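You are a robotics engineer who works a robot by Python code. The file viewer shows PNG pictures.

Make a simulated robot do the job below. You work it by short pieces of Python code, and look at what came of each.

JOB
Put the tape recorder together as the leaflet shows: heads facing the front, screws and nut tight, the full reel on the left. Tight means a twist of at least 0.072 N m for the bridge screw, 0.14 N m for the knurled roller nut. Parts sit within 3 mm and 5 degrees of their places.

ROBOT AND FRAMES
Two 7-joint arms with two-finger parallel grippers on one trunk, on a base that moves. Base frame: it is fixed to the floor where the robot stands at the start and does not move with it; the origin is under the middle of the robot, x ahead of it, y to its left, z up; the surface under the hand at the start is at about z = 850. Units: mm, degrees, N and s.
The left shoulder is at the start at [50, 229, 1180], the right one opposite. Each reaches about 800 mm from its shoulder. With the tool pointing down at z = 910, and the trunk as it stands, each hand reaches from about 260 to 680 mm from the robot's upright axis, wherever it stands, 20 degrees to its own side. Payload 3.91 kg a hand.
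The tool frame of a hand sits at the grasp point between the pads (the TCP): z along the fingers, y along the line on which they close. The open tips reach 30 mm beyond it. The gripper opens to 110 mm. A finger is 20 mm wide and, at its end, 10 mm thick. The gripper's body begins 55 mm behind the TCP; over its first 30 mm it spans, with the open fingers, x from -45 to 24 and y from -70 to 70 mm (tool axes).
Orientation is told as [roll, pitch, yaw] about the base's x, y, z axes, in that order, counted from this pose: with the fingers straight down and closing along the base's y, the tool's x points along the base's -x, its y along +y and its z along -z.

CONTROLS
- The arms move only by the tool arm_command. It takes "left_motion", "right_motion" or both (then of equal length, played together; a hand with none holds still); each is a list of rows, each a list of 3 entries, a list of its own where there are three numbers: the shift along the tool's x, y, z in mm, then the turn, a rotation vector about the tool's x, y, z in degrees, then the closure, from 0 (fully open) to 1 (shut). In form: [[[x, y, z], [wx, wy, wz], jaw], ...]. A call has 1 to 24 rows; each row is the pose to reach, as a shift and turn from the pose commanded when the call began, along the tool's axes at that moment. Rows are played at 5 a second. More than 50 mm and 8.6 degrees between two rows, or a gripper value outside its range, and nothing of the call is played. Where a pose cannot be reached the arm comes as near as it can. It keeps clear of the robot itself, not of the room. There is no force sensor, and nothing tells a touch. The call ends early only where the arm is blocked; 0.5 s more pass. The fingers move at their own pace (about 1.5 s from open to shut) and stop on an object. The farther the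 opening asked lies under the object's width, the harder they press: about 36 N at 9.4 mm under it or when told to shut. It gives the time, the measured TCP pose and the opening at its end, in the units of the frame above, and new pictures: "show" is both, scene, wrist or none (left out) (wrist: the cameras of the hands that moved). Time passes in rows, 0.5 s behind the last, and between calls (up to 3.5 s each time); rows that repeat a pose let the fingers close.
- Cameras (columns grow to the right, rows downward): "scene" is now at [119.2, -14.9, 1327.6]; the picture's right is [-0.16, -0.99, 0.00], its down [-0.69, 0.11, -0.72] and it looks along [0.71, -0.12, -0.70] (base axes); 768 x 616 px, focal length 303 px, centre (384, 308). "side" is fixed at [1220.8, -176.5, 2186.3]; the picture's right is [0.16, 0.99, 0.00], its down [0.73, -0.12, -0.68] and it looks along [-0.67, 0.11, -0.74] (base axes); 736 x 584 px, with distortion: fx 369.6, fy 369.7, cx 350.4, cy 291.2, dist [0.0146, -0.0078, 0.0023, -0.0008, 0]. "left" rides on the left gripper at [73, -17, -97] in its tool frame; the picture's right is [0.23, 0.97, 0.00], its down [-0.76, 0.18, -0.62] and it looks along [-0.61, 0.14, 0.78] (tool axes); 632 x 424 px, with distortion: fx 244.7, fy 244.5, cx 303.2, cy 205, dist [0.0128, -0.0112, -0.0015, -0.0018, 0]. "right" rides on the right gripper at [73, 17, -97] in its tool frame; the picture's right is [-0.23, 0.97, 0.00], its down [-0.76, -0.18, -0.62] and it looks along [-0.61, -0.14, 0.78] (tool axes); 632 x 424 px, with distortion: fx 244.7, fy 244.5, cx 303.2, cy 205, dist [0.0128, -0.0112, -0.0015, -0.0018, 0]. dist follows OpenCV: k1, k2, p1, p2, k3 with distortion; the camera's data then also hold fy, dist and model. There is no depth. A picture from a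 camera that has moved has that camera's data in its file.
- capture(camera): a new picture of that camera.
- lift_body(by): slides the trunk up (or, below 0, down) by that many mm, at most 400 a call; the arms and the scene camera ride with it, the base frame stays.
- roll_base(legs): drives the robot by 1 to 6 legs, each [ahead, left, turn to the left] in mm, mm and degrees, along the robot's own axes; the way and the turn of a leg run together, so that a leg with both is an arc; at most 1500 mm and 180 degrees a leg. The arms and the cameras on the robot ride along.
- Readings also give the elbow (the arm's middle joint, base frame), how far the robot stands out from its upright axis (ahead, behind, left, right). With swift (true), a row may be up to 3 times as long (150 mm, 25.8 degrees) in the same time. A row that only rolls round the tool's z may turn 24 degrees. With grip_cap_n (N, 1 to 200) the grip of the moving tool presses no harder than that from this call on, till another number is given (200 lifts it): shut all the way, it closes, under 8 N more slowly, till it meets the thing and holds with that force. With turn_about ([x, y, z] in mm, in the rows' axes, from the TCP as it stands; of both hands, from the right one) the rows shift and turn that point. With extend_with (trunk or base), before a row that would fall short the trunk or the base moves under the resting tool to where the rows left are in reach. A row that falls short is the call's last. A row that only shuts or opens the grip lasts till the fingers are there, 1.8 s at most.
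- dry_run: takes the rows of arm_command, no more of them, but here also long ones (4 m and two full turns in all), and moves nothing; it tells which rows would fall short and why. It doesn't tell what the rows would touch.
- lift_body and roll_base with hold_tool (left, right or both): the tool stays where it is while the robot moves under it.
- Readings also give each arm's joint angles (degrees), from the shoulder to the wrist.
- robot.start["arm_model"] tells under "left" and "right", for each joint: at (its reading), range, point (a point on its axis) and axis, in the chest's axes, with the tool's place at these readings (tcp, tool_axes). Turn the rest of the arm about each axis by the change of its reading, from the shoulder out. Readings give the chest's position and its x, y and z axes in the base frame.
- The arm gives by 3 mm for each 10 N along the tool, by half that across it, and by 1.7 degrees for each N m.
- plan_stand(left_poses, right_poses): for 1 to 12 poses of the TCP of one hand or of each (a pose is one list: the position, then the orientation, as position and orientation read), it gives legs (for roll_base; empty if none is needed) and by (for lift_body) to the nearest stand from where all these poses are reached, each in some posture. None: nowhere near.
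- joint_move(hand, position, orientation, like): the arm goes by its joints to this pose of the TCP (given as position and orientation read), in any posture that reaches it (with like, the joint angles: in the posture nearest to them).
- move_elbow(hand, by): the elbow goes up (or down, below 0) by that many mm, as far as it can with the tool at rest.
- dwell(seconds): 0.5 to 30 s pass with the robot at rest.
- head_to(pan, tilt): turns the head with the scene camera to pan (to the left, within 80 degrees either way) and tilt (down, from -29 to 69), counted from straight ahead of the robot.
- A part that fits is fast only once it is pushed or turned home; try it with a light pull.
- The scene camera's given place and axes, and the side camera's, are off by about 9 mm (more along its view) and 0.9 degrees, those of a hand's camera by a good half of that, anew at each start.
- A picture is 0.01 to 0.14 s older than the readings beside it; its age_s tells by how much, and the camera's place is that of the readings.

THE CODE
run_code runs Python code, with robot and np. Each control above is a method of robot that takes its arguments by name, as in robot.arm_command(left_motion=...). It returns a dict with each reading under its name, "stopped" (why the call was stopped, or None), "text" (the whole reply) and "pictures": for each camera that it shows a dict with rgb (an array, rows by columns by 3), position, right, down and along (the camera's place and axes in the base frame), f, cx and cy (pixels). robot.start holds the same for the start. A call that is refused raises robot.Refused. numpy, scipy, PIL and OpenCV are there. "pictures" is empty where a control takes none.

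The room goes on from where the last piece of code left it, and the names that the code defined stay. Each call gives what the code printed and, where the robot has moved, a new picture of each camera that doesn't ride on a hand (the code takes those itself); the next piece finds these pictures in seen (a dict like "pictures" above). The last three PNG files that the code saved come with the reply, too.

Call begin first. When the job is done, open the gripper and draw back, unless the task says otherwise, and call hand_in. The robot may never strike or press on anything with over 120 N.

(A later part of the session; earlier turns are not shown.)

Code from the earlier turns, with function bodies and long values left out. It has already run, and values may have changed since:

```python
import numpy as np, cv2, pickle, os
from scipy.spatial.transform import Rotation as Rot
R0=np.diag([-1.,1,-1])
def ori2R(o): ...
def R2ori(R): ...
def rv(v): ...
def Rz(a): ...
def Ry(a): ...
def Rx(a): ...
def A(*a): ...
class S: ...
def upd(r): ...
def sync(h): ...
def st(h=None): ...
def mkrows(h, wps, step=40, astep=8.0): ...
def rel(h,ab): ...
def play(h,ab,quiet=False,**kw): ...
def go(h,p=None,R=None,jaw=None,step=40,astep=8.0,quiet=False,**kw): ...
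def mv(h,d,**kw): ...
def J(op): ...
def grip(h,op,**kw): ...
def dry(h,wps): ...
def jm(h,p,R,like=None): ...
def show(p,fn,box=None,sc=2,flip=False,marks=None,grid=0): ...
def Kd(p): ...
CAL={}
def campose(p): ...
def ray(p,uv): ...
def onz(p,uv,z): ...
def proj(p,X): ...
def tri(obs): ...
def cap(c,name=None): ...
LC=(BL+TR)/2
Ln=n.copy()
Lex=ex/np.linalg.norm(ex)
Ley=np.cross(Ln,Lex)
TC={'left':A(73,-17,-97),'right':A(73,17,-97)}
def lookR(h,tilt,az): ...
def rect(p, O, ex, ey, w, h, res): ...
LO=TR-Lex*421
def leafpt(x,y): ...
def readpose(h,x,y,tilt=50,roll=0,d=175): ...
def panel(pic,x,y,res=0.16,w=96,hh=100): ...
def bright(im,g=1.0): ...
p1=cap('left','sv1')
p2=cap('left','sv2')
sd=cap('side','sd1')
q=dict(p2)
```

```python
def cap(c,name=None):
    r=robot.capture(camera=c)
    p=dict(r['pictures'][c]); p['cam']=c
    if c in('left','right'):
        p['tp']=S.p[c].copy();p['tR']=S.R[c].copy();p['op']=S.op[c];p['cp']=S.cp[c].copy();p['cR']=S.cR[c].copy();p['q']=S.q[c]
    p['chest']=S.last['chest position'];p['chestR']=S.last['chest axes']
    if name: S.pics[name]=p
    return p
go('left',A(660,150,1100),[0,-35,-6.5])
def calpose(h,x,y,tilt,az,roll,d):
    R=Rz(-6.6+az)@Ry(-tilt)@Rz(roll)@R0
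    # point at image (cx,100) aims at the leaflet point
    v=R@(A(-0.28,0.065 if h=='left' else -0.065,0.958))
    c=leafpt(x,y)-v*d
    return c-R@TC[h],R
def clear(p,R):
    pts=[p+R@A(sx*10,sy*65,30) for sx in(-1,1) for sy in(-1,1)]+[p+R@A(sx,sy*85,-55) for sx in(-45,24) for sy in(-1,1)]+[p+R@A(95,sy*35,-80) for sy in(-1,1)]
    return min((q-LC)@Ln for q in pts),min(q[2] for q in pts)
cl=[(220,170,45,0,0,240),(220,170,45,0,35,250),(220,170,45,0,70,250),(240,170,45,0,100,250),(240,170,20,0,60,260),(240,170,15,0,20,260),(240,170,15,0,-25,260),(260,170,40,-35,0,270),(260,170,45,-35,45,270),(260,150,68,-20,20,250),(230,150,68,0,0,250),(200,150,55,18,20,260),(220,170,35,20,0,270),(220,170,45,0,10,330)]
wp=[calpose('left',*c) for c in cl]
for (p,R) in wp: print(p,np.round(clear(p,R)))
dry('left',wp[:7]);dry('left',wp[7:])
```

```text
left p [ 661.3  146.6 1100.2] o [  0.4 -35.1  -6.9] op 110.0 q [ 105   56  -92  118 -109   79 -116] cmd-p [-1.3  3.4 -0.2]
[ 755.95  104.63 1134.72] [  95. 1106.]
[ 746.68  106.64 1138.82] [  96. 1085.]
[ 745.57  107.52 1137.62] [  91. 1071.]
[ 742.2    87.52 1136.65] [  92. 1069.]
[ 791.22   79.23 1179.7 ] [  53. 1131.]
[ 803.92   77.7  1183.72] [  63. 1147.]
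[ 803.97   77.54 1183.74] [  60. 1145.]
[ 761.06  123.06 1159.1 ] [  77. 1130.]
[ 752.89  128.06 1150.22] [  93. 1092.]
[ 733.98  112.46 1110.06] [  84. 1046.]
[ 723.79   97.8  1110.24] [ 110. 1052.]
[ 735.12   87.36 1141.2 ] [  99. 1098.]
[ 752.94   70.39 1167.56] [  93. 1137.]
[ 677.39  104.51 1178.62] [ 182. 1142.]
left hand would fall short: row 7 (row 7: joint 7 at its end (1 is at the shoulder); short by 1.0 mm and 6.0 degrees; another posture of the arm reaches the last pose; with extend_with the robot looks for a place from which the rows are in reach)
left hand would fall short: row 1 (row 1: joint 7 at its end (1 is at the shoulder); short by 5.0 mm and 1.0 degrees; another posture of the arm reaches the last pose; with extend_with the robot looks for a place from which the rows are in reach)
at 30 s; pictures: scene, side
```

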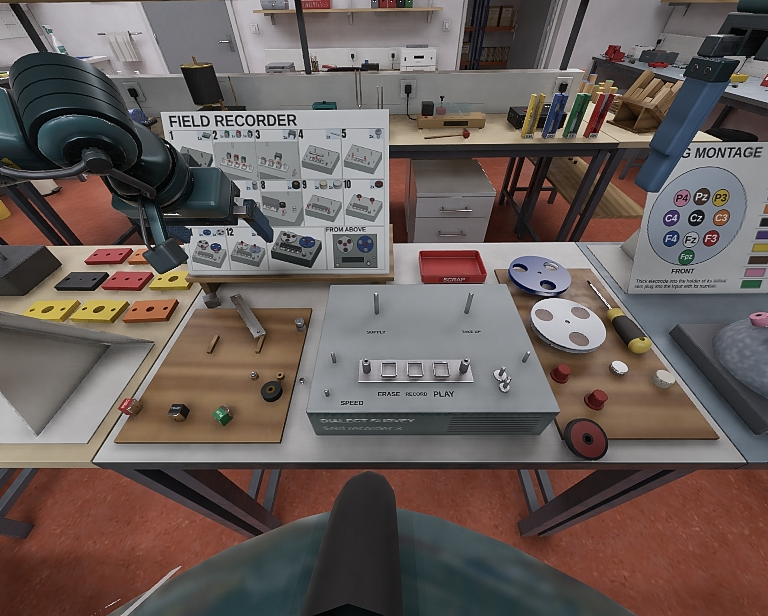

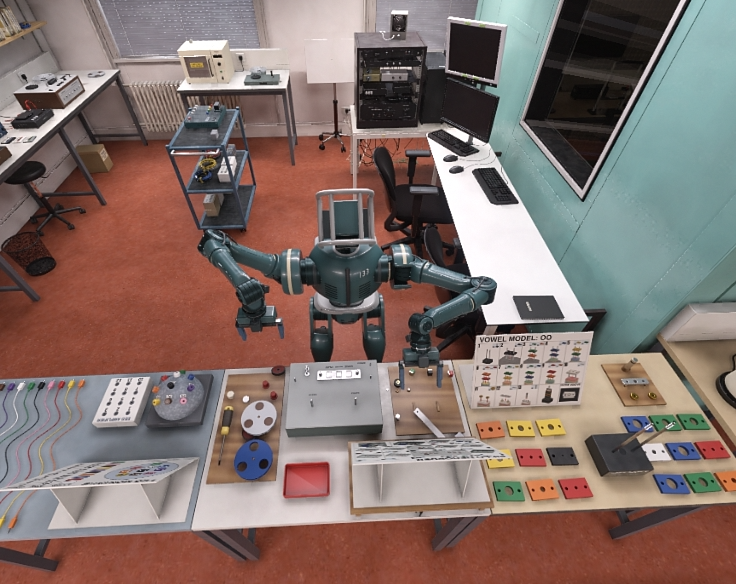

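```python
cl[6]=(240,170,15,0,-5,260);cl[7]=(260,170,40,-35,20,270)
cl+=[(220,170,45,0,135,260)]
for i,c in enumerate(cl):
    p,R=calpose('left',*c)
    r=go('left',p,R,quiet=True)
    if r['stopped']: break
    upd(robot.dwell(seconds=0.5))
    cap('left',f'CL{i}');print(i,S.cp['left']-S.p['left'],np.round(S.q['left']),r['left_elbow'])
go('left',*calpose('left',220,170,30,0,30,330))
go('left',A(560,230,1180),[0,0,10])
```

```text
0 [-1.05  2.03  1.02] [ 103.   43.  -91.   99. -118.   72. -119.] [469.6, 374.4, 1231.4]
1 [ 0.18  0.54 -0.58] [ 100.   44.  -87.  101. -119.   75.  -85.] [466.6, 380.5, 1225.5]
2 [-0.83  0.32 -0.18] [  96.   44.  -81.  101. -121.   78.  -51.] [471.7, 379.7, 1208.2]
3 [-0.5   0.92  1.45] [  93.   40.  -77.  101. -124.   81.  -21.] [483.0, 362.9, 1193.8]
4 [0.12 1.63 1.3 ] [ 104.   21.  -78.   57. -100.   94.  -85.] [511.6, 263.0, 1252.5]
5 [0.62 2.   2.12] [ 105.   14.  -80.   41.  -97.   97. -134.] [512.5, 227.5, 1261.8]
6 [0.66 0.91 0.73] [ 106.   14.  -81.   41.  -97.   97. -158.] [514.0, 225.7, 1266.2]
7 [-0.01  1.74 -1.07] [  92.   47.  -70.   87.  -94.   72. -155.] [462.5, 394.5, 1192.6]
8 [-0.11  0.76 -0.88] [  88.   51.  -68.   93.  -95.   66. -129.] [448.0, 411.6, 1178.9]
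9 [-0.92  0.56 -1.44] [  76.   59.  -72.  115. -143.   45. -108.] [415.6, 437.8, 1140.0]
10 [-0.91  1.4  -0.16] [  79.   48.  -77.  118. -158.   74. -106.] [452.2, 397.0, 1145.9]
11 [ 1.12  1.86 -1.2 ] [  86.   34.  -72.  105. -145.   98.  -84.] [501.3, 331.7, 1162.6]
12 [-0.56  2.09  1.06] [  94.   25.  -70.   83. -124.  102. -112.] [514.9, 286.4, 1207.5]
13 [0.89 1.61 0.02] [  90.   44.  -64.  114. -122.   95. -109.] [472.2, 382.6, 1185.4]
14 [0.02 0.35 0.31] [  70.   33.  -44.  103. -139.   98.   -1.] [487.8, 334.5, 1103.1]
left p [ 722.8   91.6 1219.1] o [-15.9 -25.8  27. ] op 110.0 q [  96   31  -61   86 -112  104 -103] cmd-p [-0.66  1.89  0.02]
left p [ 560.8  228.5 1181.1] o [-0.1 -0.3  9.8] op 110.0 q [ 118   61  -88  107  -69  111 -114] cmd-p [-0.8  1.5 -1.1]
at 64 s; pictures: scene, side
```

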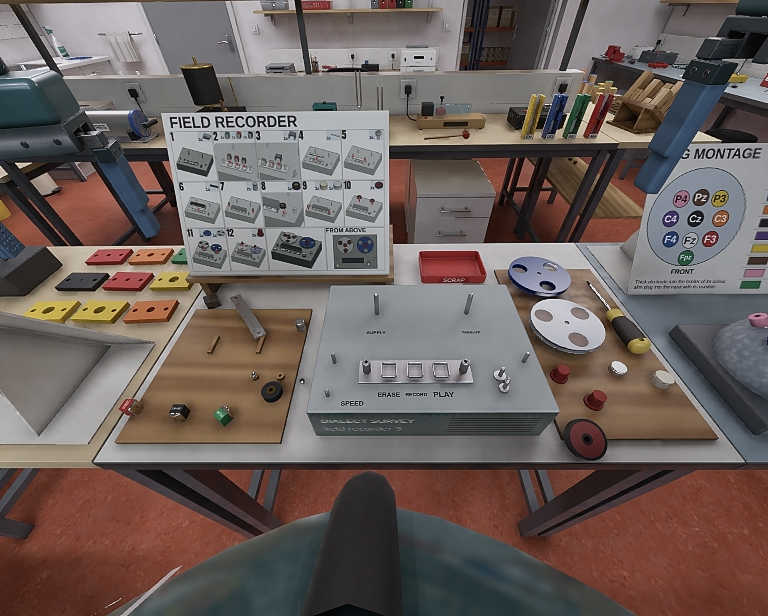

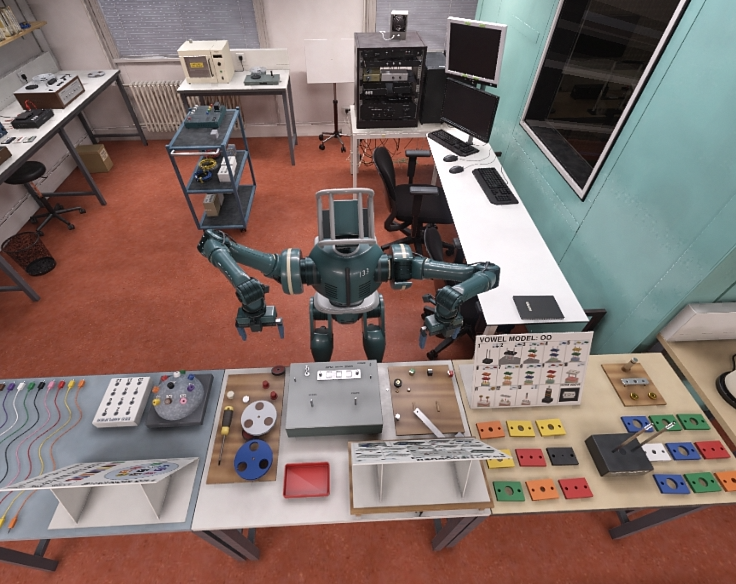

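```python
cr=[(310,170,45,0,0,240),(310,170,45,0,-35,250),(310,170,45,0,-70,250),(310,170,45,0,-100,250),(310,170,20,0,-60,260),(310,170,15,0,-20,260),(310,170,15,0,5,260),(300,170,40,35,-20,270),(300,170,45,35,-45,270),(300,150,68,20,-20,250),(300,150,68,0,0,250),(310,150,55,-15,-20,260),(310,170,35,-15,0,270),(300,170,45,0,-10,330),(310,170,45,0,-135,260)]
wp=[calpose('right',*c) for c in cr]
for (p,R) in wp: print(p,np.round(clear(p,R)))
dry('right',wp[:7]);dry('right',wp[6:])
```

```text
[ 745.59   12.41 1135.41] [  95. 1107.]
[ 736.11   12.57 1139.52] [  96. 1086.]
[ 734.82   11.97 1138.31] [  91. 1071.]
[ 733.74   12.35 1137.19] [  92. 1069.]
[ 783.36    9.22 1180.24] [  54. 1131.]
[ 796.07    7.81 1184.26] [  63. 1147.]
[ 796.13    7.89 1184.27] [  75. 1151.]
[ 742.57  -35.6  1159.63] [  82. 1116.]
[ 733.65  -39.49 1150.53] [  93. 1092.]
[ 718.84  -19.65 1110.37] [  84. 1046.]
[ 715.81   26.75 1110.78] [ 110. 1053.]
[ 729.11   48.17 1142.05] [ 103. 1099.]
[ 747.05   38.9  1168.26] [  99. 1138.]
[ 670.25   40.41 1179.24] [ 182. 1143.]
[ 728.06   15.78 1144.71] [ 104. 1086.]
right hand would fall short: row 1, 2, 3, 4, 5, 6, 7 (row 1: joint 2 at its end (1 is at the shoulder); short by 250.0 mm and 25.0 degrees; no clear posture reaches the last pose from here; it does with the base 200.0 mm ahead and 0.0 to the left; with extend_with the robot looks for a place from which the rows are in reach)
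right hand would fall short: row 1, 2, 3, 4, 5, 6, 7, 8, 9 (row 1: joint 2 at its end (1 is at the shoulder); short by 309.0 mm and 10.0 degrees; another posture of the arm reaches the last pose; with extend_with the robot looks for a place from which the rows are in reach)
at 64 s; pictures: scene, side
```

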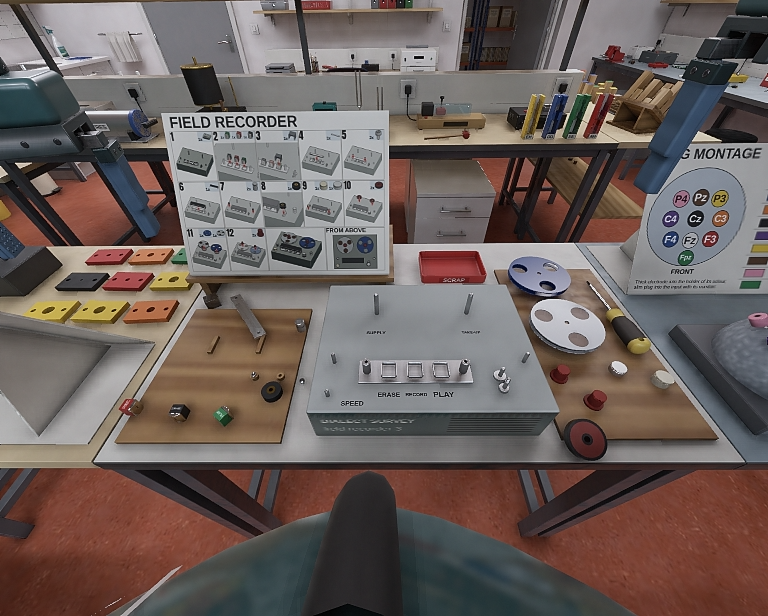

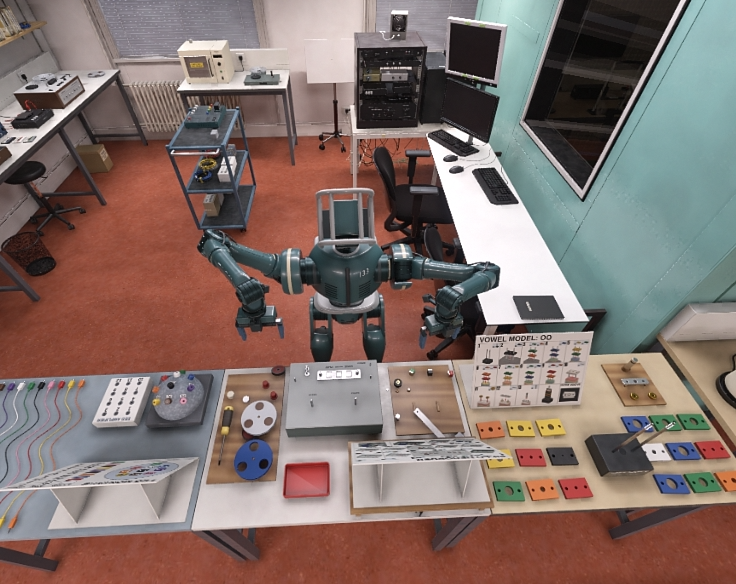

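```python
lib3=r'''
from scipy.optimize import least_squares
AM=robot.start['arm_model']
def fk(h,q,world=True,all=False):
    m=AM[h];R=np.eye(3);t=np.zeros(3);pts=[]
    for i in range(7):
        a=np.array(m['axis'][i]);a/=np.linalg.norm(a);P=np.array(m['point'][i])
        pts.append(R@P+t)
        Ri=rv(a*(q[i]-m['at'][i]));t=t+R@(P-Ri@P);R=R@Ri
    p=R@np.array(m['tcp'])+t;Rt=R@np.array(m['tool_axes']).T
    pts=np.array(pts)
    if world:
        C=np.array(S.last['chest axes']).T;c=np.array(S.last['chest position'])
        p=C@p+c;Rt=C@Rt;pts=pts@C.T+c
    return (p,Rt,pts) if all else (p,Rt)
def ik(h,p,R,q0,w=0.02):
    rg=np.array(AM[h]['range']);q0=np.clip(np.array(q0,float),rg[:,0]+1,rg[:,1]-1)
    def f(q):
        pp,RR=fk(h,q);return np.r_[pp-p,5*Rot.from_matrix(RR.T@R).as_rotvec(degrees=True),w*(q-q0)]
    s=least_squares(f,q0,bounds=(rg[:,0],rg[:,1]));return s.x,np.linalg.norm(s.fun[:6])
'''
open('lib3.py','w').write(lib3);exec(lib3)
for h in('left','right'):
    p,R=fk(h,S.q[h]);print(p,R2ori(R),S.p[h],R2ori(S.R[h]))
tp=A(540,-330,1220);tR=ori2R([0,0,-15])
q,e=ik('right',tp,tR,[118,61,-88,107,-69,111,-114]);print(q,e,fk('right',q,all=True)[2][3])
jm('right',tp,tR,like=q);print(S.last['right_elbow'])
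dry('right',wp[:7]);dry('right',wp[6:])
```

```text
[ 560.08  229.04 1180.9 ] [ 0.07 -0.26  9.95] [ 560.8  228.5 1181.1] [-0.1 -0.3  9.8]
[ 479.49 -342.49 1233.2 ] [ 0.01  0.05 -6.43] [ 480.1 -342.7 1232.3] [ 0.   0.  -6.5]
[ 118.84   50.13  -86.99   92.6   -69.04  113.66 -124.09] 0.0033030499025297516 [ 322.35 -493.98 1283.06]
right p [ 540.3 -331.8 1219.8] o [  0.2   0.1 -15. ] op 110.2 q [ 124   50  -94   93  -66  110 -126] cmd-p [-0.3  1.8  0.2]
[312.5, -492.4, 1298.9]
right hand would fall short: row 5, 6, 7 (row 5: joint 2 at its end (1 is at the shoulder); short by 16.0 mm and 11.0 degrees; no clear posture reaches the last pose from here; it does with the base 200.0 mm ahead and 0.0 to the left; with extend_with the robot looks for a place from which the rows are in reach)
right hand would fall short: row 1, 2 (row 1: the arm is stretched; short by 83.0 mm and 4.0 degrees; another posture of the arm reaches the last pose; with extend_with the robot looks for a place from which the rows are in reach)
at 69 s; pictures: scene, side
```

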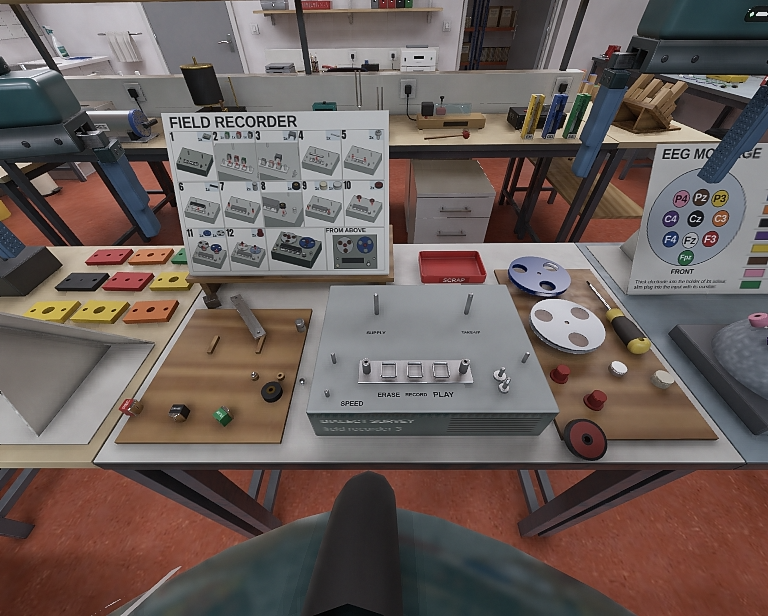

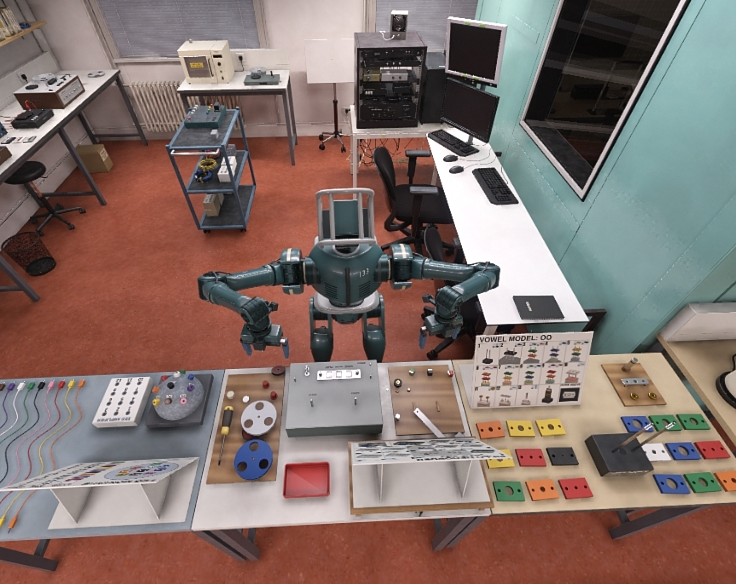

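```python
def ok(h,wps,verbose=False):
    ab=[(np.array(p,float),(ori2R(R) if np.array(R).shape==(3,) else R),S.jaw[h]) for p,R in wps]
    r=robot.dry_run(**{h+'_motion':rel(h,ab)})
    good='every row is in reach' in r['text']
    if verbose or not good: print(r['text'][:330])
    return good
cr[4]=(350,220,22,0,-60,260);cr[5]=(350,220,20,0,-20,260);cr[6]=(350,220,20,0,10,260);cr[7]=(320,190,40,35,-20,270)
for i,c in enumerate(cr):
    p,R=calpose('right',*c)
    if min(clear(p,R)[0],100)<45 or not ok('right',[(p,R)]): print('skip',i);continue
    r=go('right',p,R,quiet=True)
    if r['stopped']: break
    upd(robot.dwell(seconds=0.5))
    cap('right',f'CR{i}');print(i,S.cp['right']-S.p['right'],np.round(S.q['right']),r['right_elbow'])
go('right',*calpose('right',330,170,30,0,-30,330))
go('right',A(560,-330,1150),[0,0,-15])
show(S.pics['CR0'],'a.png',flip=True)
```

```text
0 [-0.01 -1.09  1.61] [ 112.   -7. -105.   65. -107.   71. -102.] [455.0, -227.0, 1289.3]
1 [ 0.71 -0.93  1.72] [ 111.   -6. -102.   68. -110.   73.  -66.] [452.6, -232.7, 1288.0]
2 [-1.08 -0.33  0.81] [ 109.   -5.  -98.   68. -112.   76.  -32.] [456.9, -237.4, 1275.1]
3 [-0.26  0.75  1.69] [ 107.   -5.  -96.   68. -116.   78.   -3.] [459.2, -237.3, 1267.2]
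4 [-1.09 -0.02  0.22] [105.  -8. -91.  44. -95.  86. -68.] [460.4, -219.3, 1257.3]
5 [1.57 0.65 0.97] [ 106.  -11.  -91.   38.  -93.   87. -112.] [460.4, -207.2, 1262.8]
6 [0.14 0.04 0.19] [ 106.  -10.  -91.   38.  -93.   86. -142.] [460.1, -205.7, 1260.2]
7 [-0.73  0.3   0.12] [ 102.   17.  -87.   80. -101.   64. -127.] [451.1, -352.4, 1241.6]
8 [-1.05 -0.39  0.23] [ 100.   16.  -85.   82. -106.   61.  -99.] [451.9, -351.0, 1232.9]
9 [-1.36  0.85  0.47] [  98.   15.  -98.   98. -152.   62.  -74.] [454.3, -342.3, 1215.3]
10 [1.01 0.85 0.58] [ 102.   -5. -102.   84. -145.   82.  -80.] [469.6, -239.9, 1240.5]
11 [0.01 0.17 0.15] [ 101.  -18.  -91.   57. -134.   91.  -72.] [456.0, -164.4, 1237.4]
12 [1.75 0.9  2.06] [ 107.  -23.  -88.   33. -112.   88. -108.] [441.8, -141.6, 1262.4]
13 [ 3.05 -0.59  6.14] [ 111.   -5.  -90.   79. -116.   88.  -84.] [452.7, -235.3, 1288.6]
14 [1.96 0.88 3.91] [  93.   -5.  -76.   71. -136.   90.   27.] [473.6, -233.2, 1198.5]
right p [ 709.6   12.1 1216.8] o [ 17.9 -26.3 -41.6] op 110.2 q [ 110   -9  -79   54 -107   93  -88] cmd-p [ 3.39 -1.    3.17]
right p [ 553.5 -326.5 1139.7] o [  0.9  -1.6 -15.7] op 110.2 q [ 105   54  -82  100  -78  106 -122] cmd-p [ 6.5 -3.5 10.3]
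at 106 s; pictures: scene, side, a.png
```

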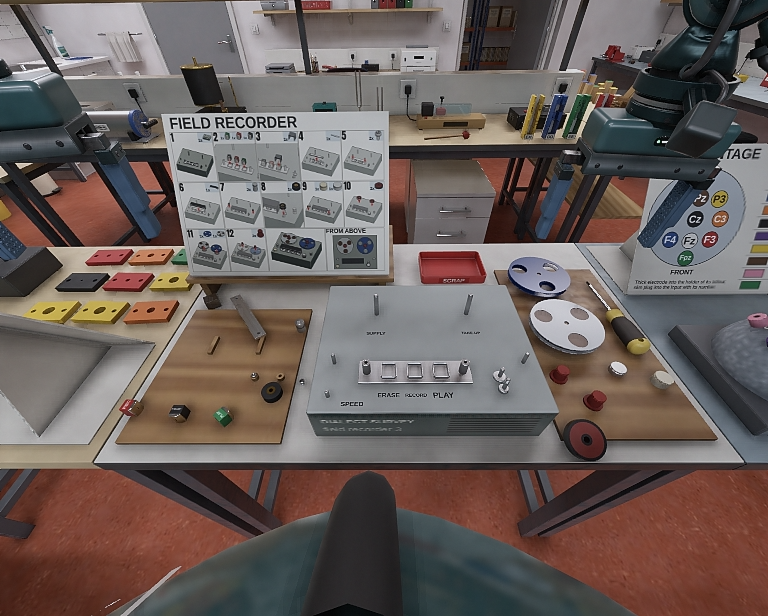

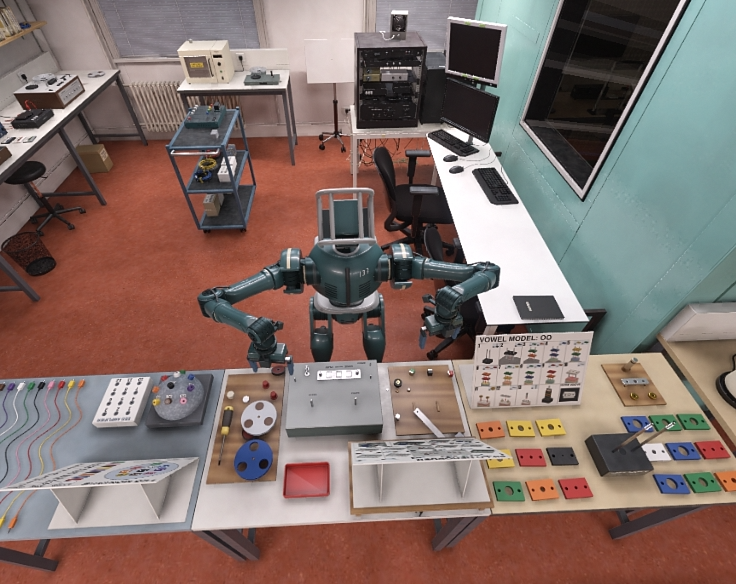

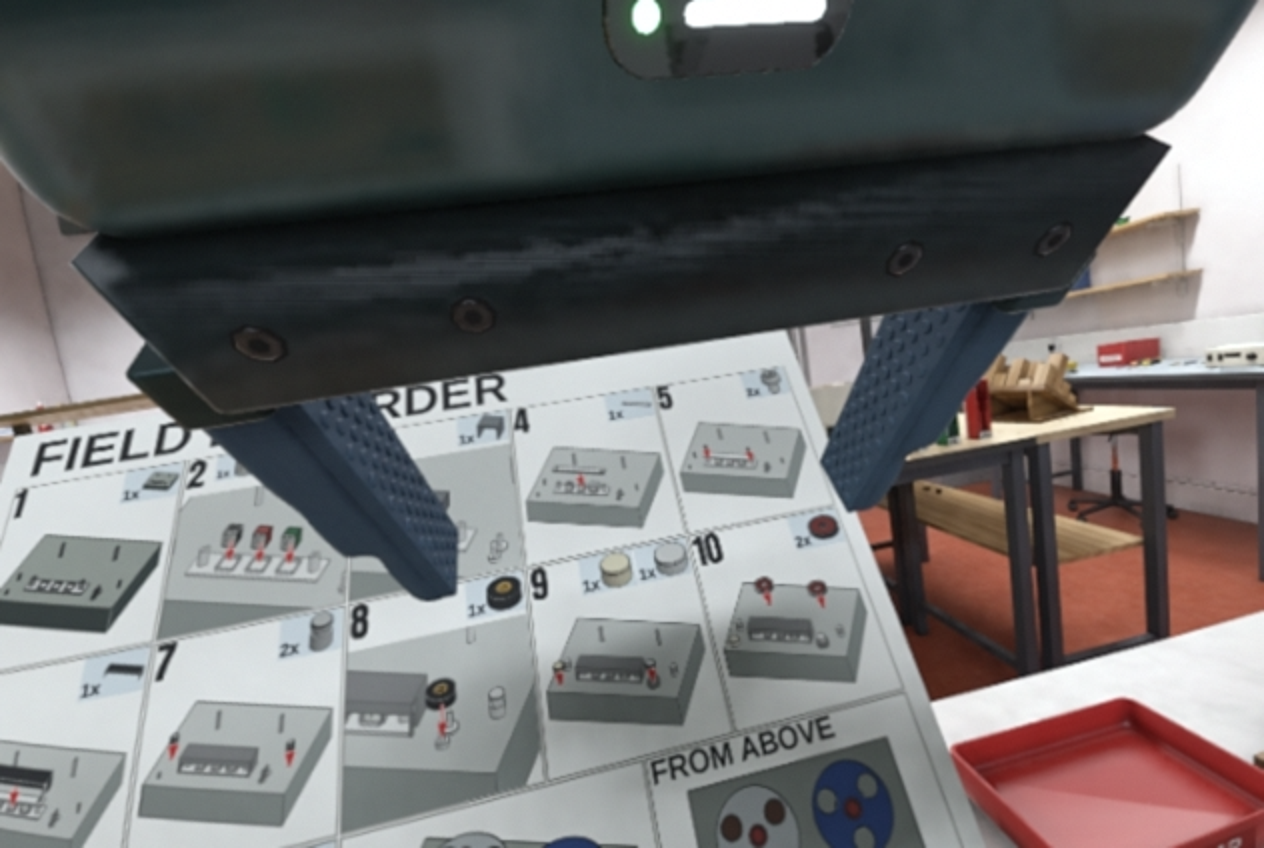

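```python
sync('right')
pickle.dump(S.pics,open('pics.pkl','wb'))
def gmask(cam):
    m=np.full((424,632),255,np.uint8)
    if cam=='left':
        poly=[(0,424),(0,205),(100,200),(125,165),(170,120),(207,120),(210,170),(175,228),(420,262),(380,200),(385,168),(420,168),(470,230),(520,280),(632,300),(632,424)]
    else:
        poly=[(632,424),(632,200),(540,195),(500,170),(455,138),(425,118),(397,120),(397,170),(440,222),(200,255),(228,195),(215,162),(190,165),(150,215),(100,262),(0,290),(0,424)]
    cv2.fillPoly(m,[np.array(poly,np.int32)],0);m[:3]=0;m[:,:3]=0;m[:,-3:]=0
    return m
RES=0.5
def rectg(p):
    xs=np.arange(0,421,RES);ys=np.arange(0,305,RES)
    X=LO+xs[None,:,None]*Lex-ys[:,None,None]*Ley
    K,d=Kd(p);o,Rc=campose(p);Y=(X.reshape(-1,3)-o)@Rc
    good=((Y[:,2]>20)&(np.hypot(Y[:,0],Y[:,1])/np.maximum(Y[:,2],1)<1.6)).reshape(len(ys),len(xs))
    uv=proj(p,X.reshape(-1,3)).reshape(len(ys),len(xs),2).astype(np.float32)
    g=cv2.cvtColor(p['rgb'],cv2.COLOR_RGB2GRAY).astype(np.float32)
    im=cv2.remap(g,uv[...,0],uv[...,1],cv2.INTER_CUBIC);m=(cv2.remap(gmask(p['cam']),uv[...,0],uv[...,1],cv2.INTER_NEAREST)>0)&good
    return im,m
names=[k for k in S.pics if k[:2] in('CL','CR')]
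RG={k:rectg(S.pics[k]) for k in names}
def hp(im): 
    l=np.log(np.maximum(im,5));return cv2.GaussianBlur(l,(0,0),1.5)-cv2.GaussianBlur(l,(0,0),8)
HP={k:hp(RG[k][0]) for k in names}
obs=[];pts=[]
W=20;Sx=24
taken=np.zeros_like(RG['CR0'][1],np.uint8)
for ref in ['CR0','CR5','CR13','CR1','CL0','CL5','CL13']:
    im,m=RG[ref];me=cv2.erode(m.astype(np.uint8),np.ones((2*W+5,2*W+5),np.uint8));me[:W+Sx+2]=0;me[-W-Sx-2:]=0;me[:,:W+Sx+2]=0;me[:,-W-Sx-2:]=0
    cs=cv2.goodFeaturesToTrack(HP[ref],60,0.08,28,mask=me*(taken==0),blockSize=15)
    if cs is None: continue
    for u,v in cs.reshape(-1,2).astype(int):
        T=HP[ref][v-W:v+W+1,u-W:u+W+1];o=[]
        for k in names:
            r=cv2.matchTemplate(HP[k][v-W-Sx:v+W+Sx+1,u-W-Sx:u+W+Sx+1],T,cv2.TM_CCOEFF_NORMED)
            j,i=np.unravel_index(r.argmax(),r.shape)
            if r[j,i]<0.85 or min(i,j)==0 or max(i,j)==2*Sx: continue
            uu=u+i-Sx;vv=v+j-Sx
            if not RG[k][1][vv-W:vv+W+1,uu-W:uu+W+1].all(): continue
            uu+=0.5*(r[j,i-1]-r[j,i+1])/(r[j,i-1]-2*r[j,i]+r[j,i+1]);vv+=0.5*(r[j-1,i]-r[j+1,i])/(r[j-1,i]-2*r[j,i]+r[j+1,i])
            o.append((k,proj(S.pics[k],leafpt(uu*RES,vv*RES))))
        if len(o)>=4:
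            cv2.circle(taken,(int(u),int(v)),20,1,-1)
            for k,uv in o: obs.append((k,len(pts),uv))
            pts.append((u*RES,v*RES))
from collections import Counter
print(len(pts),len(obs),Counter(o[0] for o in obs))
```

```text
186 2795 Counter({'CL13': 153, 'CL6': 131, 'CR7': 122, 'CL12': 121, 'CL7': 118, 'CR13': 118, 'CL8': 115, 'CL10': 111, 'CL5': 109, 'CL11': 109, 'CR8': 109, 'CL9': 107, 'CL0': 105, 'CR6': 98, 'CR9': 97, 'CR10': 95, 'CL2': 94, 'CL1': 93, 'CL3': 91, 'CR12': 90, 'CR0': 88, 'CL4': 80, 'CR11': 75, 'CR1': 73, 'CL14': 70, 'CR5': 62, 'CR2': 60, 'CR3': 52, 'CR4': 42, 'CR14': 7})
at 106 s; pictures: none, as the robot has not moved
```

```python
from scipy.sparse import lil_matrix
names=[k for k in names if sum(o[0]==k for o in obs)>20];obs=[o for o in obs if o[0] in names]
def givenRc(p):
    u,s,vt=np.linalg.svd(np.array([p['right'],p['down'],p['along']]).T);return u@vt
NOM={}
for h in('left','right'):
    ps=[p for p in S.pics.values() if p['cam']==h]
    NOM[h]=(np.mean([p['tR'].T@(p['position']-p['tp']) for p in ps],0),Rot.from_matrix([p['tR'].T@givenRc(p) for p in ps]).mean().as_matrix())
print(NOM['left'][0],NOM['right'][0])
def pj(p,Y):
    K,d=Kd(p);x=Y[:,0]/Y[:,2];y=Y[:,1]/Y[:,2];r2=x*x+y*y;k=1+d[0]*r2+d[1]*r2*r2
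    return np.c_[K[0,0]*(x*k+2*d[2]*x*y+d[3]*(r2+2*x*x))+K[0,2],K[1,1]*(y*k+d[2]*(r2+2*y*y)+2*d[3]*x*y)+K[1,2]]
idx={k:np.array([o[1] for o in obs if o[0]==k]) for k in names};uvs={k:np.array([o[2] for o in obs if o[0]==k]) for k in names}
N=len(names);P=len(pts);pts0=np.array(pts)
def base(p):
    h=p['cam'];Rg=givenRc(p)@NOM[h][1].T;pg=p['position']-Rg@NOM[h][0]
    return (p['tp']+pg)/2,Rot.from_matrix([p['tR'],Rg]).mean().as_matrix(),pg,Rg
B={k:base(S.pics[k]) for k in names}
def unpack(x):
    he={'left':(NOM['left'][0]+x[0:3],rv(x[3:6])@NOM['left'][1]),'right':(NOM['right'][0]+x[6:9],rv(x[9:12])@NOM['right'][1])}
    d=x[15:15+6*N].reshape(N,6);q=pts0+x[15+6*N:].reshape(P,2)
    X=LO+q[:,:1]*Lex-q[:,1:]*Ley+(x[12]+x[13]*(q[:,:1]-210)/200+x[14]*(q[:,1:]-150)/150)*Ln
    return he,d,X
def res(x):
    he,d,X=unpack(x);out=[]
    for i,k in enumerate(names):
        p=S.pics[k];tp=B[k][0]+d[i,:3];tR=rv(d[i,3:])@B[k][1];t,Rc=he[p['cam']]
        out.append(((pj(p,(X[idx[k]]-(tp+tR@t))@(tR@Rc))-uvs[k])/0.3).ravel())
    out.append((d/np.array([.5,.5,.5,.08,.08,.08])).ravel())
    return np.concatenate(out)
x0=np.zeros(15+6*N+2*P);M=lil_matrix((len(res(x0)),len(x0)),dtype=int);r0=0
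for i,k in enumerate(names):
    n_=len(idx[k]);M[r0:r0+2*n_,:15]=1;M[r0:r0+2*n_,15+6*i:21+6*i]=1
    for j,a in enumerate(idx[k]): M[r0+2*j:r0+2*j+2,15+6*N+2*a:17+6*N+2*a]=1
    r0+=2*n_
for j in range(6*N): M[r0+j,15+j]=1
from scipy.optimize._numdiff import approx_derivative,group_columns
Ms=M.tocsr();grp=group_columns(Ms);x=x0.copy()
for it in range(12):
    r_=res(x);Jm=approx_derivative(res,x,sparsity=(Ms,grp),abs_step=1e-4,method='2-point').toarray()
    w=np.ones(len(r_))
    if it>2: w[:r0]=1/np.sqrt(1+(r_[:r0]/1.5)**2)
    Jw=Jm*w[:,None];Hh=Jw.T@Jw;x-=np.linalg.solve(Hh+1e-6*np.eye(len(x)),Jw.T@(r_*w))
r_=res(x);print('px rms',np.sqrt(np.mean(r_[:r0]**2))*.3,np.median(np.abs(r_[:r0]))*.3)
print(x[:15],'\nsd',np.sqrt(np.diag(np.linalg.inv(Hh)))[:15])
he,d,X=unpack(x)
E={'tp':[],'cam':[],'cp':[],'fk':[]}
for i,k in enumerate(names):
    p=S.pics[k];tp=B[k][0]+d[i,:3];tR=rv(d[i,3:])@B[k][1]
    f=lambda a,b:np.r_[a-tp,Rot.from_matrix(b@tR.T).as_rotvec(degrees=True)]
    pf,Rf=fk(p['cam'],p['q'],world=False);C=np.array(p['chestR']).T
    E['tp'].append(f(p['tp'],p['tR']));E['cam'].append(f(B[k][2],B[k][3]));E['cp'].append(f(p['cp'],p['cR']));E['fk'].append(f(C@pf+p['chest'],C@Rf))
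    print(k,d[i],E['cp'][-1])
for k in E: print(k,np.std(E[k][:27],0))
```

```text
[ 72.67 -17.13 -97.54] [ 72.97  17.85 -97.22]
px rms 0.35670025169090247 0.04057946438479121
[-2.1   1.5   3.5   0.22 -0.53 -0.11 -3.89 -1.13  0.05  0.34 -0.52 -0.26 -6.38  2.08  0.69] 
sd [0.24 0.22 0.62 0.03 0.04 0.06 0.27 0.25 0.62 0.04 0.04 0.06 0.32 0.14 0.1 ]
CL0 [ 0.64 -0.6   0.42 -0.03 -0.04  0.  ] [-1.21  2.26  1.13 -0.07  0.12 -0.03]
CL1 [ 0.07 -0.06 -0.16  0.04 -0.02 -0.01] [-0.17  1.09  0.1   0.01  0.16  0.04]
CL2 [-0.28 -0.08 -0.38  0.    0.01  0.06] [-1.13  0.78  0.02 -0.14  0.11 -0.06]
CL3 [ 0.18  0.57  0.34  0.01 -0.04 -0.01] [-0.76  1.18  0.27 -0.31  0.12 -0.  ]
CL4 [-0.22  0.1   0.48  0.02  0.02 -0.01] [-0.34  1.72  0.74 -0.02  0.19 -0.03]
CL5 [ 0.49  0.86  0.42  0.05 -0.04 -0.01] [ 0.21  1.53  1.06 -0.16  0.08  0.25]
CL6 [ 0.08 -0.14  0.16 -0.    0.06 -0.02] [-0.04  1.4   0.19 -0.04  0.04 -0.05]
CL7 [ 0.14  0.34 -1.11  0.03  0.08 -0.06] [-0.12  1.46 -0.02 -0.08  0.11 -0.22]
CL8 [-0.25 -0.43 -0.6  -0.08  0.05 -0.04] [-0.4   1.39 -0.31  0.01  0.23  0.13]
CL9 [ 0.14 -0.92 -0.61  0.    0.04  0.03] [-0.42  1.19 -0.72 -0.03  0.07 -0.18]
CL10 [-1.03 -0.3   0.19  0.02 -0.07  0.02] [-0.17  1.41 -0.02  0.01 -0.1  -0.01]
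CL11 [ 0.23  0.16 -0.65  0.01  0.    0.02] [ 0.6   1.55 -0.26 -0.06 -0.08  0.2 ]
CL12 [-0.45  0.17  0.39 -0.    0.    0.02] [ 0.01  1.81  0.45 -0.24 -0.07 -0.1 ]
CL13 [ 0.23 -0.03  0.48  0.01 -0.    0.04] [ 0.04  2.01  0.08 -0.06  0.22  0.15]
CL14 [-0.15  0.05  0.13  0.04 -0.02  0.02] [ 0.1   0.64  0.35 -0.38 -0.03  0.  ]
CR0 [-0.38 -0.24 -0.07  0.02  0.01 -0.  ] [ 0.19 -0.67  1.28  0.14  0.09  0.14]
CR1 [ 0.26 -0.37 -0.2   0.    0.01 -0.03] [ 0.08 -0.36  1.13  0.07  0.15 -0.07]
CR2 [-0.84 -0.01 -0.16 -0.04  0.02 -0.01] [-0.21 -0.11  0.51 -0.06 -0.02 -0.13]
CR3 [ 0.31  0.66  0.47  0.04 -0.04  0.05] [-0.51 -0.65  1.12  0.14 -0.04  0.01]
CR4 [-0.12  0.14 -0.69  0.04 -0.04 -0.01] [-0.33  0.07  1.    0.03 -0.19 -0.05]
CR5 [ 0.65 -0.05 -0.18  0.06  0.01 -0.05] [-0.05  0.27  1.13  0.07  0.06  0.17]
CR6 [ 0.21 -0.68 -0.23 -0.06  0.05 -0.03] [-0.18  0.44  0.26 -0.19  0.09 -0.  ]
CR7 [-0.72  0.15  0.08  0.06  0.03  0.  ] [-0.28  0.35  0.35 -0.02 -0.16  0.03]
CR8 [-0.31 -0.02  0.31 -0.02 -0.    0.03] [-0.87 -0.23  0.1  -0.23  0.07 -0.01]
CR9 [-0.31  0.4   0.52 -0.01 -0.06 -0.05] [-0.77  0.6   0.59  0.17  0.08 -0.08]
CR10 [ 0.67  0.43 -0.29 -0.03 -0.01  0.05] [-0.3   0.69  0.1  -0.15 -0.08 -0.02]
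CR11 [-0.06  0.18 -0.21 -0.05 -0.01 -0.01] [ 0.07 -0.03  0.67 -0.16 -0.11 -0.19]
CR12 [ 0.06  0.22  0.56 -0.01 -0.    0.02] [ 1.55  0.02  1.81 -0.56  1.67  0.78]
CR13 [ 0.76 -0.5   0.59 -0.05 -0.05 -0.01] [ 1.96 -0.55  5.64 -0.61  1.5   0.73]
tp [0.6  0.44 0.58 0.06 0.06 0.05]
cam [0.56 0.59 0.62 0.05 0.06 0.05]
cp [0.41 0.81 0.51 0.13 0.11 0.11]
fk [0.69 0.53 0.55 0.04 0.06 0.06]
at 106 s; pictures: none, as the robot has not moved
```

```python
CAL.update(he)
pickle.dump((CAL,NOM),open('cal.pkl','wb'))
print(CAL)
lib4=r'''
def fuse(p):
    h=p['cam'];Rg=givenRc(p)@NOM[h][1].T;pg=p['position']-Rg@NOM[h][0]
    P=[p['tp'],pg];Rs=[p['tR'],Rg]
    if 'q' in p:
        pf,Rf=fk(h,p['q'],world=False);C=np.array(p['chestR']).T
        P.append(C@pf+p['chest']+FKOFF[h]);Rs.append(C@Rf)
    p['tp0']=p['tp'];p['tp']=np.mean(P,0);p['tR']=Rot.from_matrix(Rs).mean().as_matrix()
def cap(c,name=None):
    r=robot.capture(camera=c)
    p=dict(r['pictures'][c]); p['cam']=c
    p['chest']=S.last['chest position'];p['chestR']=S.last['chest axes']
    if c in('left','right'):
        p['tp']=S.p[c].copy();p['tR']=S.R[c].copy();p['op']=S.op[c];p['cp']=S.cp[c].copy();p['cR']=S.cR[c].copy();p['q']=S.q[c];fuse(p)
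    if name: S.pics[name]=p
    return p
def t2w(p,x): return p['tp']+np.array(x,float)@p['tR'].T
def w2t(p,X): return (np.array(X,float)-p['tp'])@p['tR']
def settle(h,k=1.0):
    # free air: pull my tracked aim to the measured pose
    p=cap(h);S.cp[h]=S.cp[h]+k*(p['tp']-S.cp[h]);S.cR[h]=rv(k*Rot.from_matrix(p['tR']@S.cR[h].T).as_rotvec(degrees=True))@S.cR[h]
def gam(p,g=0.6,gain=1.0):
    q=dict(p);q['rgb']=np.clip(255*(gain*p['rgb']/255.)**g,0,255).astype(np.uint8);return q
'''
FKOFF={h:-np.mean([e[:3] for e,k in zip(E['fk'],names) if S.pics[k]['cam']==h],0) for h in('left','right')};print(FKOFF)
open('lib4.py','w').write(lib4);exec(lib4)
for k,p in S.pics.items():
    if p['cam'] in('left','right') and 'tp0' not in p: fuse(p)
for h,k,fn in(('left','CL0','a.png'),('right','CR0','b.png')):
    p=S.pics[k]
    c=[(sx*10,sy*y,z) for sx in(-1,1) for sy in(-1,1) for y in (55,65) for z in(30,0)]
    show(gam(p),fn,(100,100,540,260),3.6,marks=proj(p,t2w(p,c)))
```

```text
{'left': (array([ 70.57, -15.63, -94.03]), array([[ 0.23, -0.76, -0.61],
       [ 0.97,  0.18,  0.14],
       [ 0.01, -0.63,  0.78]])), 'right': (array([ 69.08,  16.72, -97.17]), array([[-0.22, -0.76, -0.61],
       [ 0.97, -0.17, -0.14],
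       [ 0.  , -0.63,  0.78]]))}
{'left': array([-0.53, -0.02, -0.4 ]), 'right': array([ 0.49, -0.12, -0.53])}
at 106 s; pictures: a.png, b.png
```

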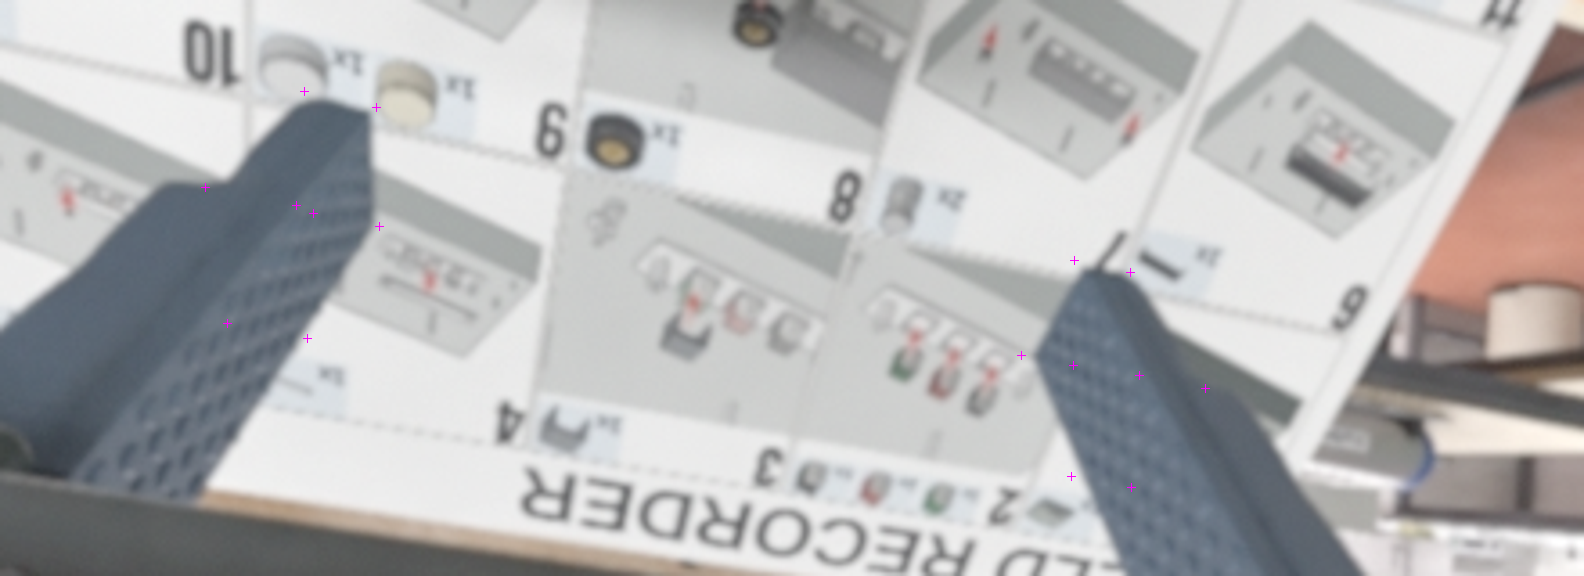

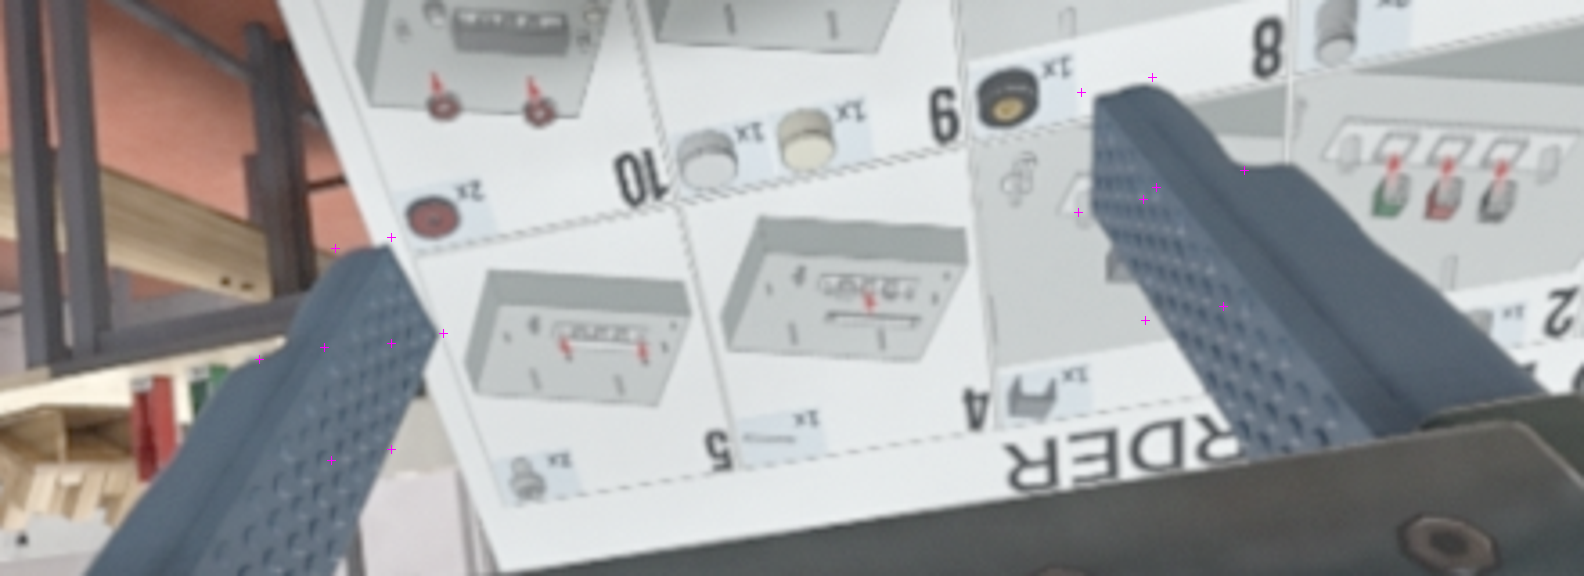

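```python
YAW=-6.5
def viewpose(h,tgt,d,tilt=0,az=0,roll=0):
    # camera ray through the free part of the picture hits tgt; tilt = ray angle from vertical toward azimuth az (table frame)
    R=Rz(YAW+az)@Ry(-(tilt-17))@Rz(roll+(-13 if h=='left' else 13))@R0
    v=R@(A(-0.285,0.066 if h=='left' else -0.066,0.956))
    c=np.array(tgt,float)-v*d
    return c-R@CAL[h][0],R
def view(h,name,tgt,d,tilt=0,az=0,roll=0):
    p,R=viewpose(h,tgt,d,tilt,az,roll)
    if not ok(h,[(p,R)]): return None
    r=go(h,p,R,quiet=True)
    print(name,S.p[h],np.round(S.q[h]),'elbow',r[h+'_elbow'],'err',S.cp[h]-S.p[h])
    return cap(h,name)
settle('right');settle('left')
v1=view('right','rb1',(470,-400,860),260,tilt=12,roll=-25)
v2=view('right','rb2',(660,-420,860),260,tilt=20,roll=-25)
show(v1,'a.png',(0,0,632,260),2.5,flip=True);show(v2,'b.png',(0,0,632,260),2.5,flip=True)
v3=view('right','rb3',(640,-400,870),230,tilt=50,roll=-25)
show(v3,'c.png',(0,0,632,260),2.5,flip=True)
```

```text
rb1 [ 477.6 -399.4 1012.9] [  91.   74.  -86.  114.  -85.   98. -127.] elbow [234.9, -551.8, 1182.7] err [ 0.91 -0.09 -1.66]
rb2 [ 646.3 -417.7 1012.2] [  93.   51.  -90.   77.  -90.   90. -142.] elbow [347.3, -498.8, 1187.8] err [ 1.21  0.61 -1.27]
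rb3 [ 575.5 -395.8  975.9] [  84.   75.  -92.  120. -121.   63. -115.] elbow [227.9, -552.7, 1163.9] err [ 0.45  0.84 -1.28]
at 110 s; pictures: scene, side, a.png, b.png, c.png
```

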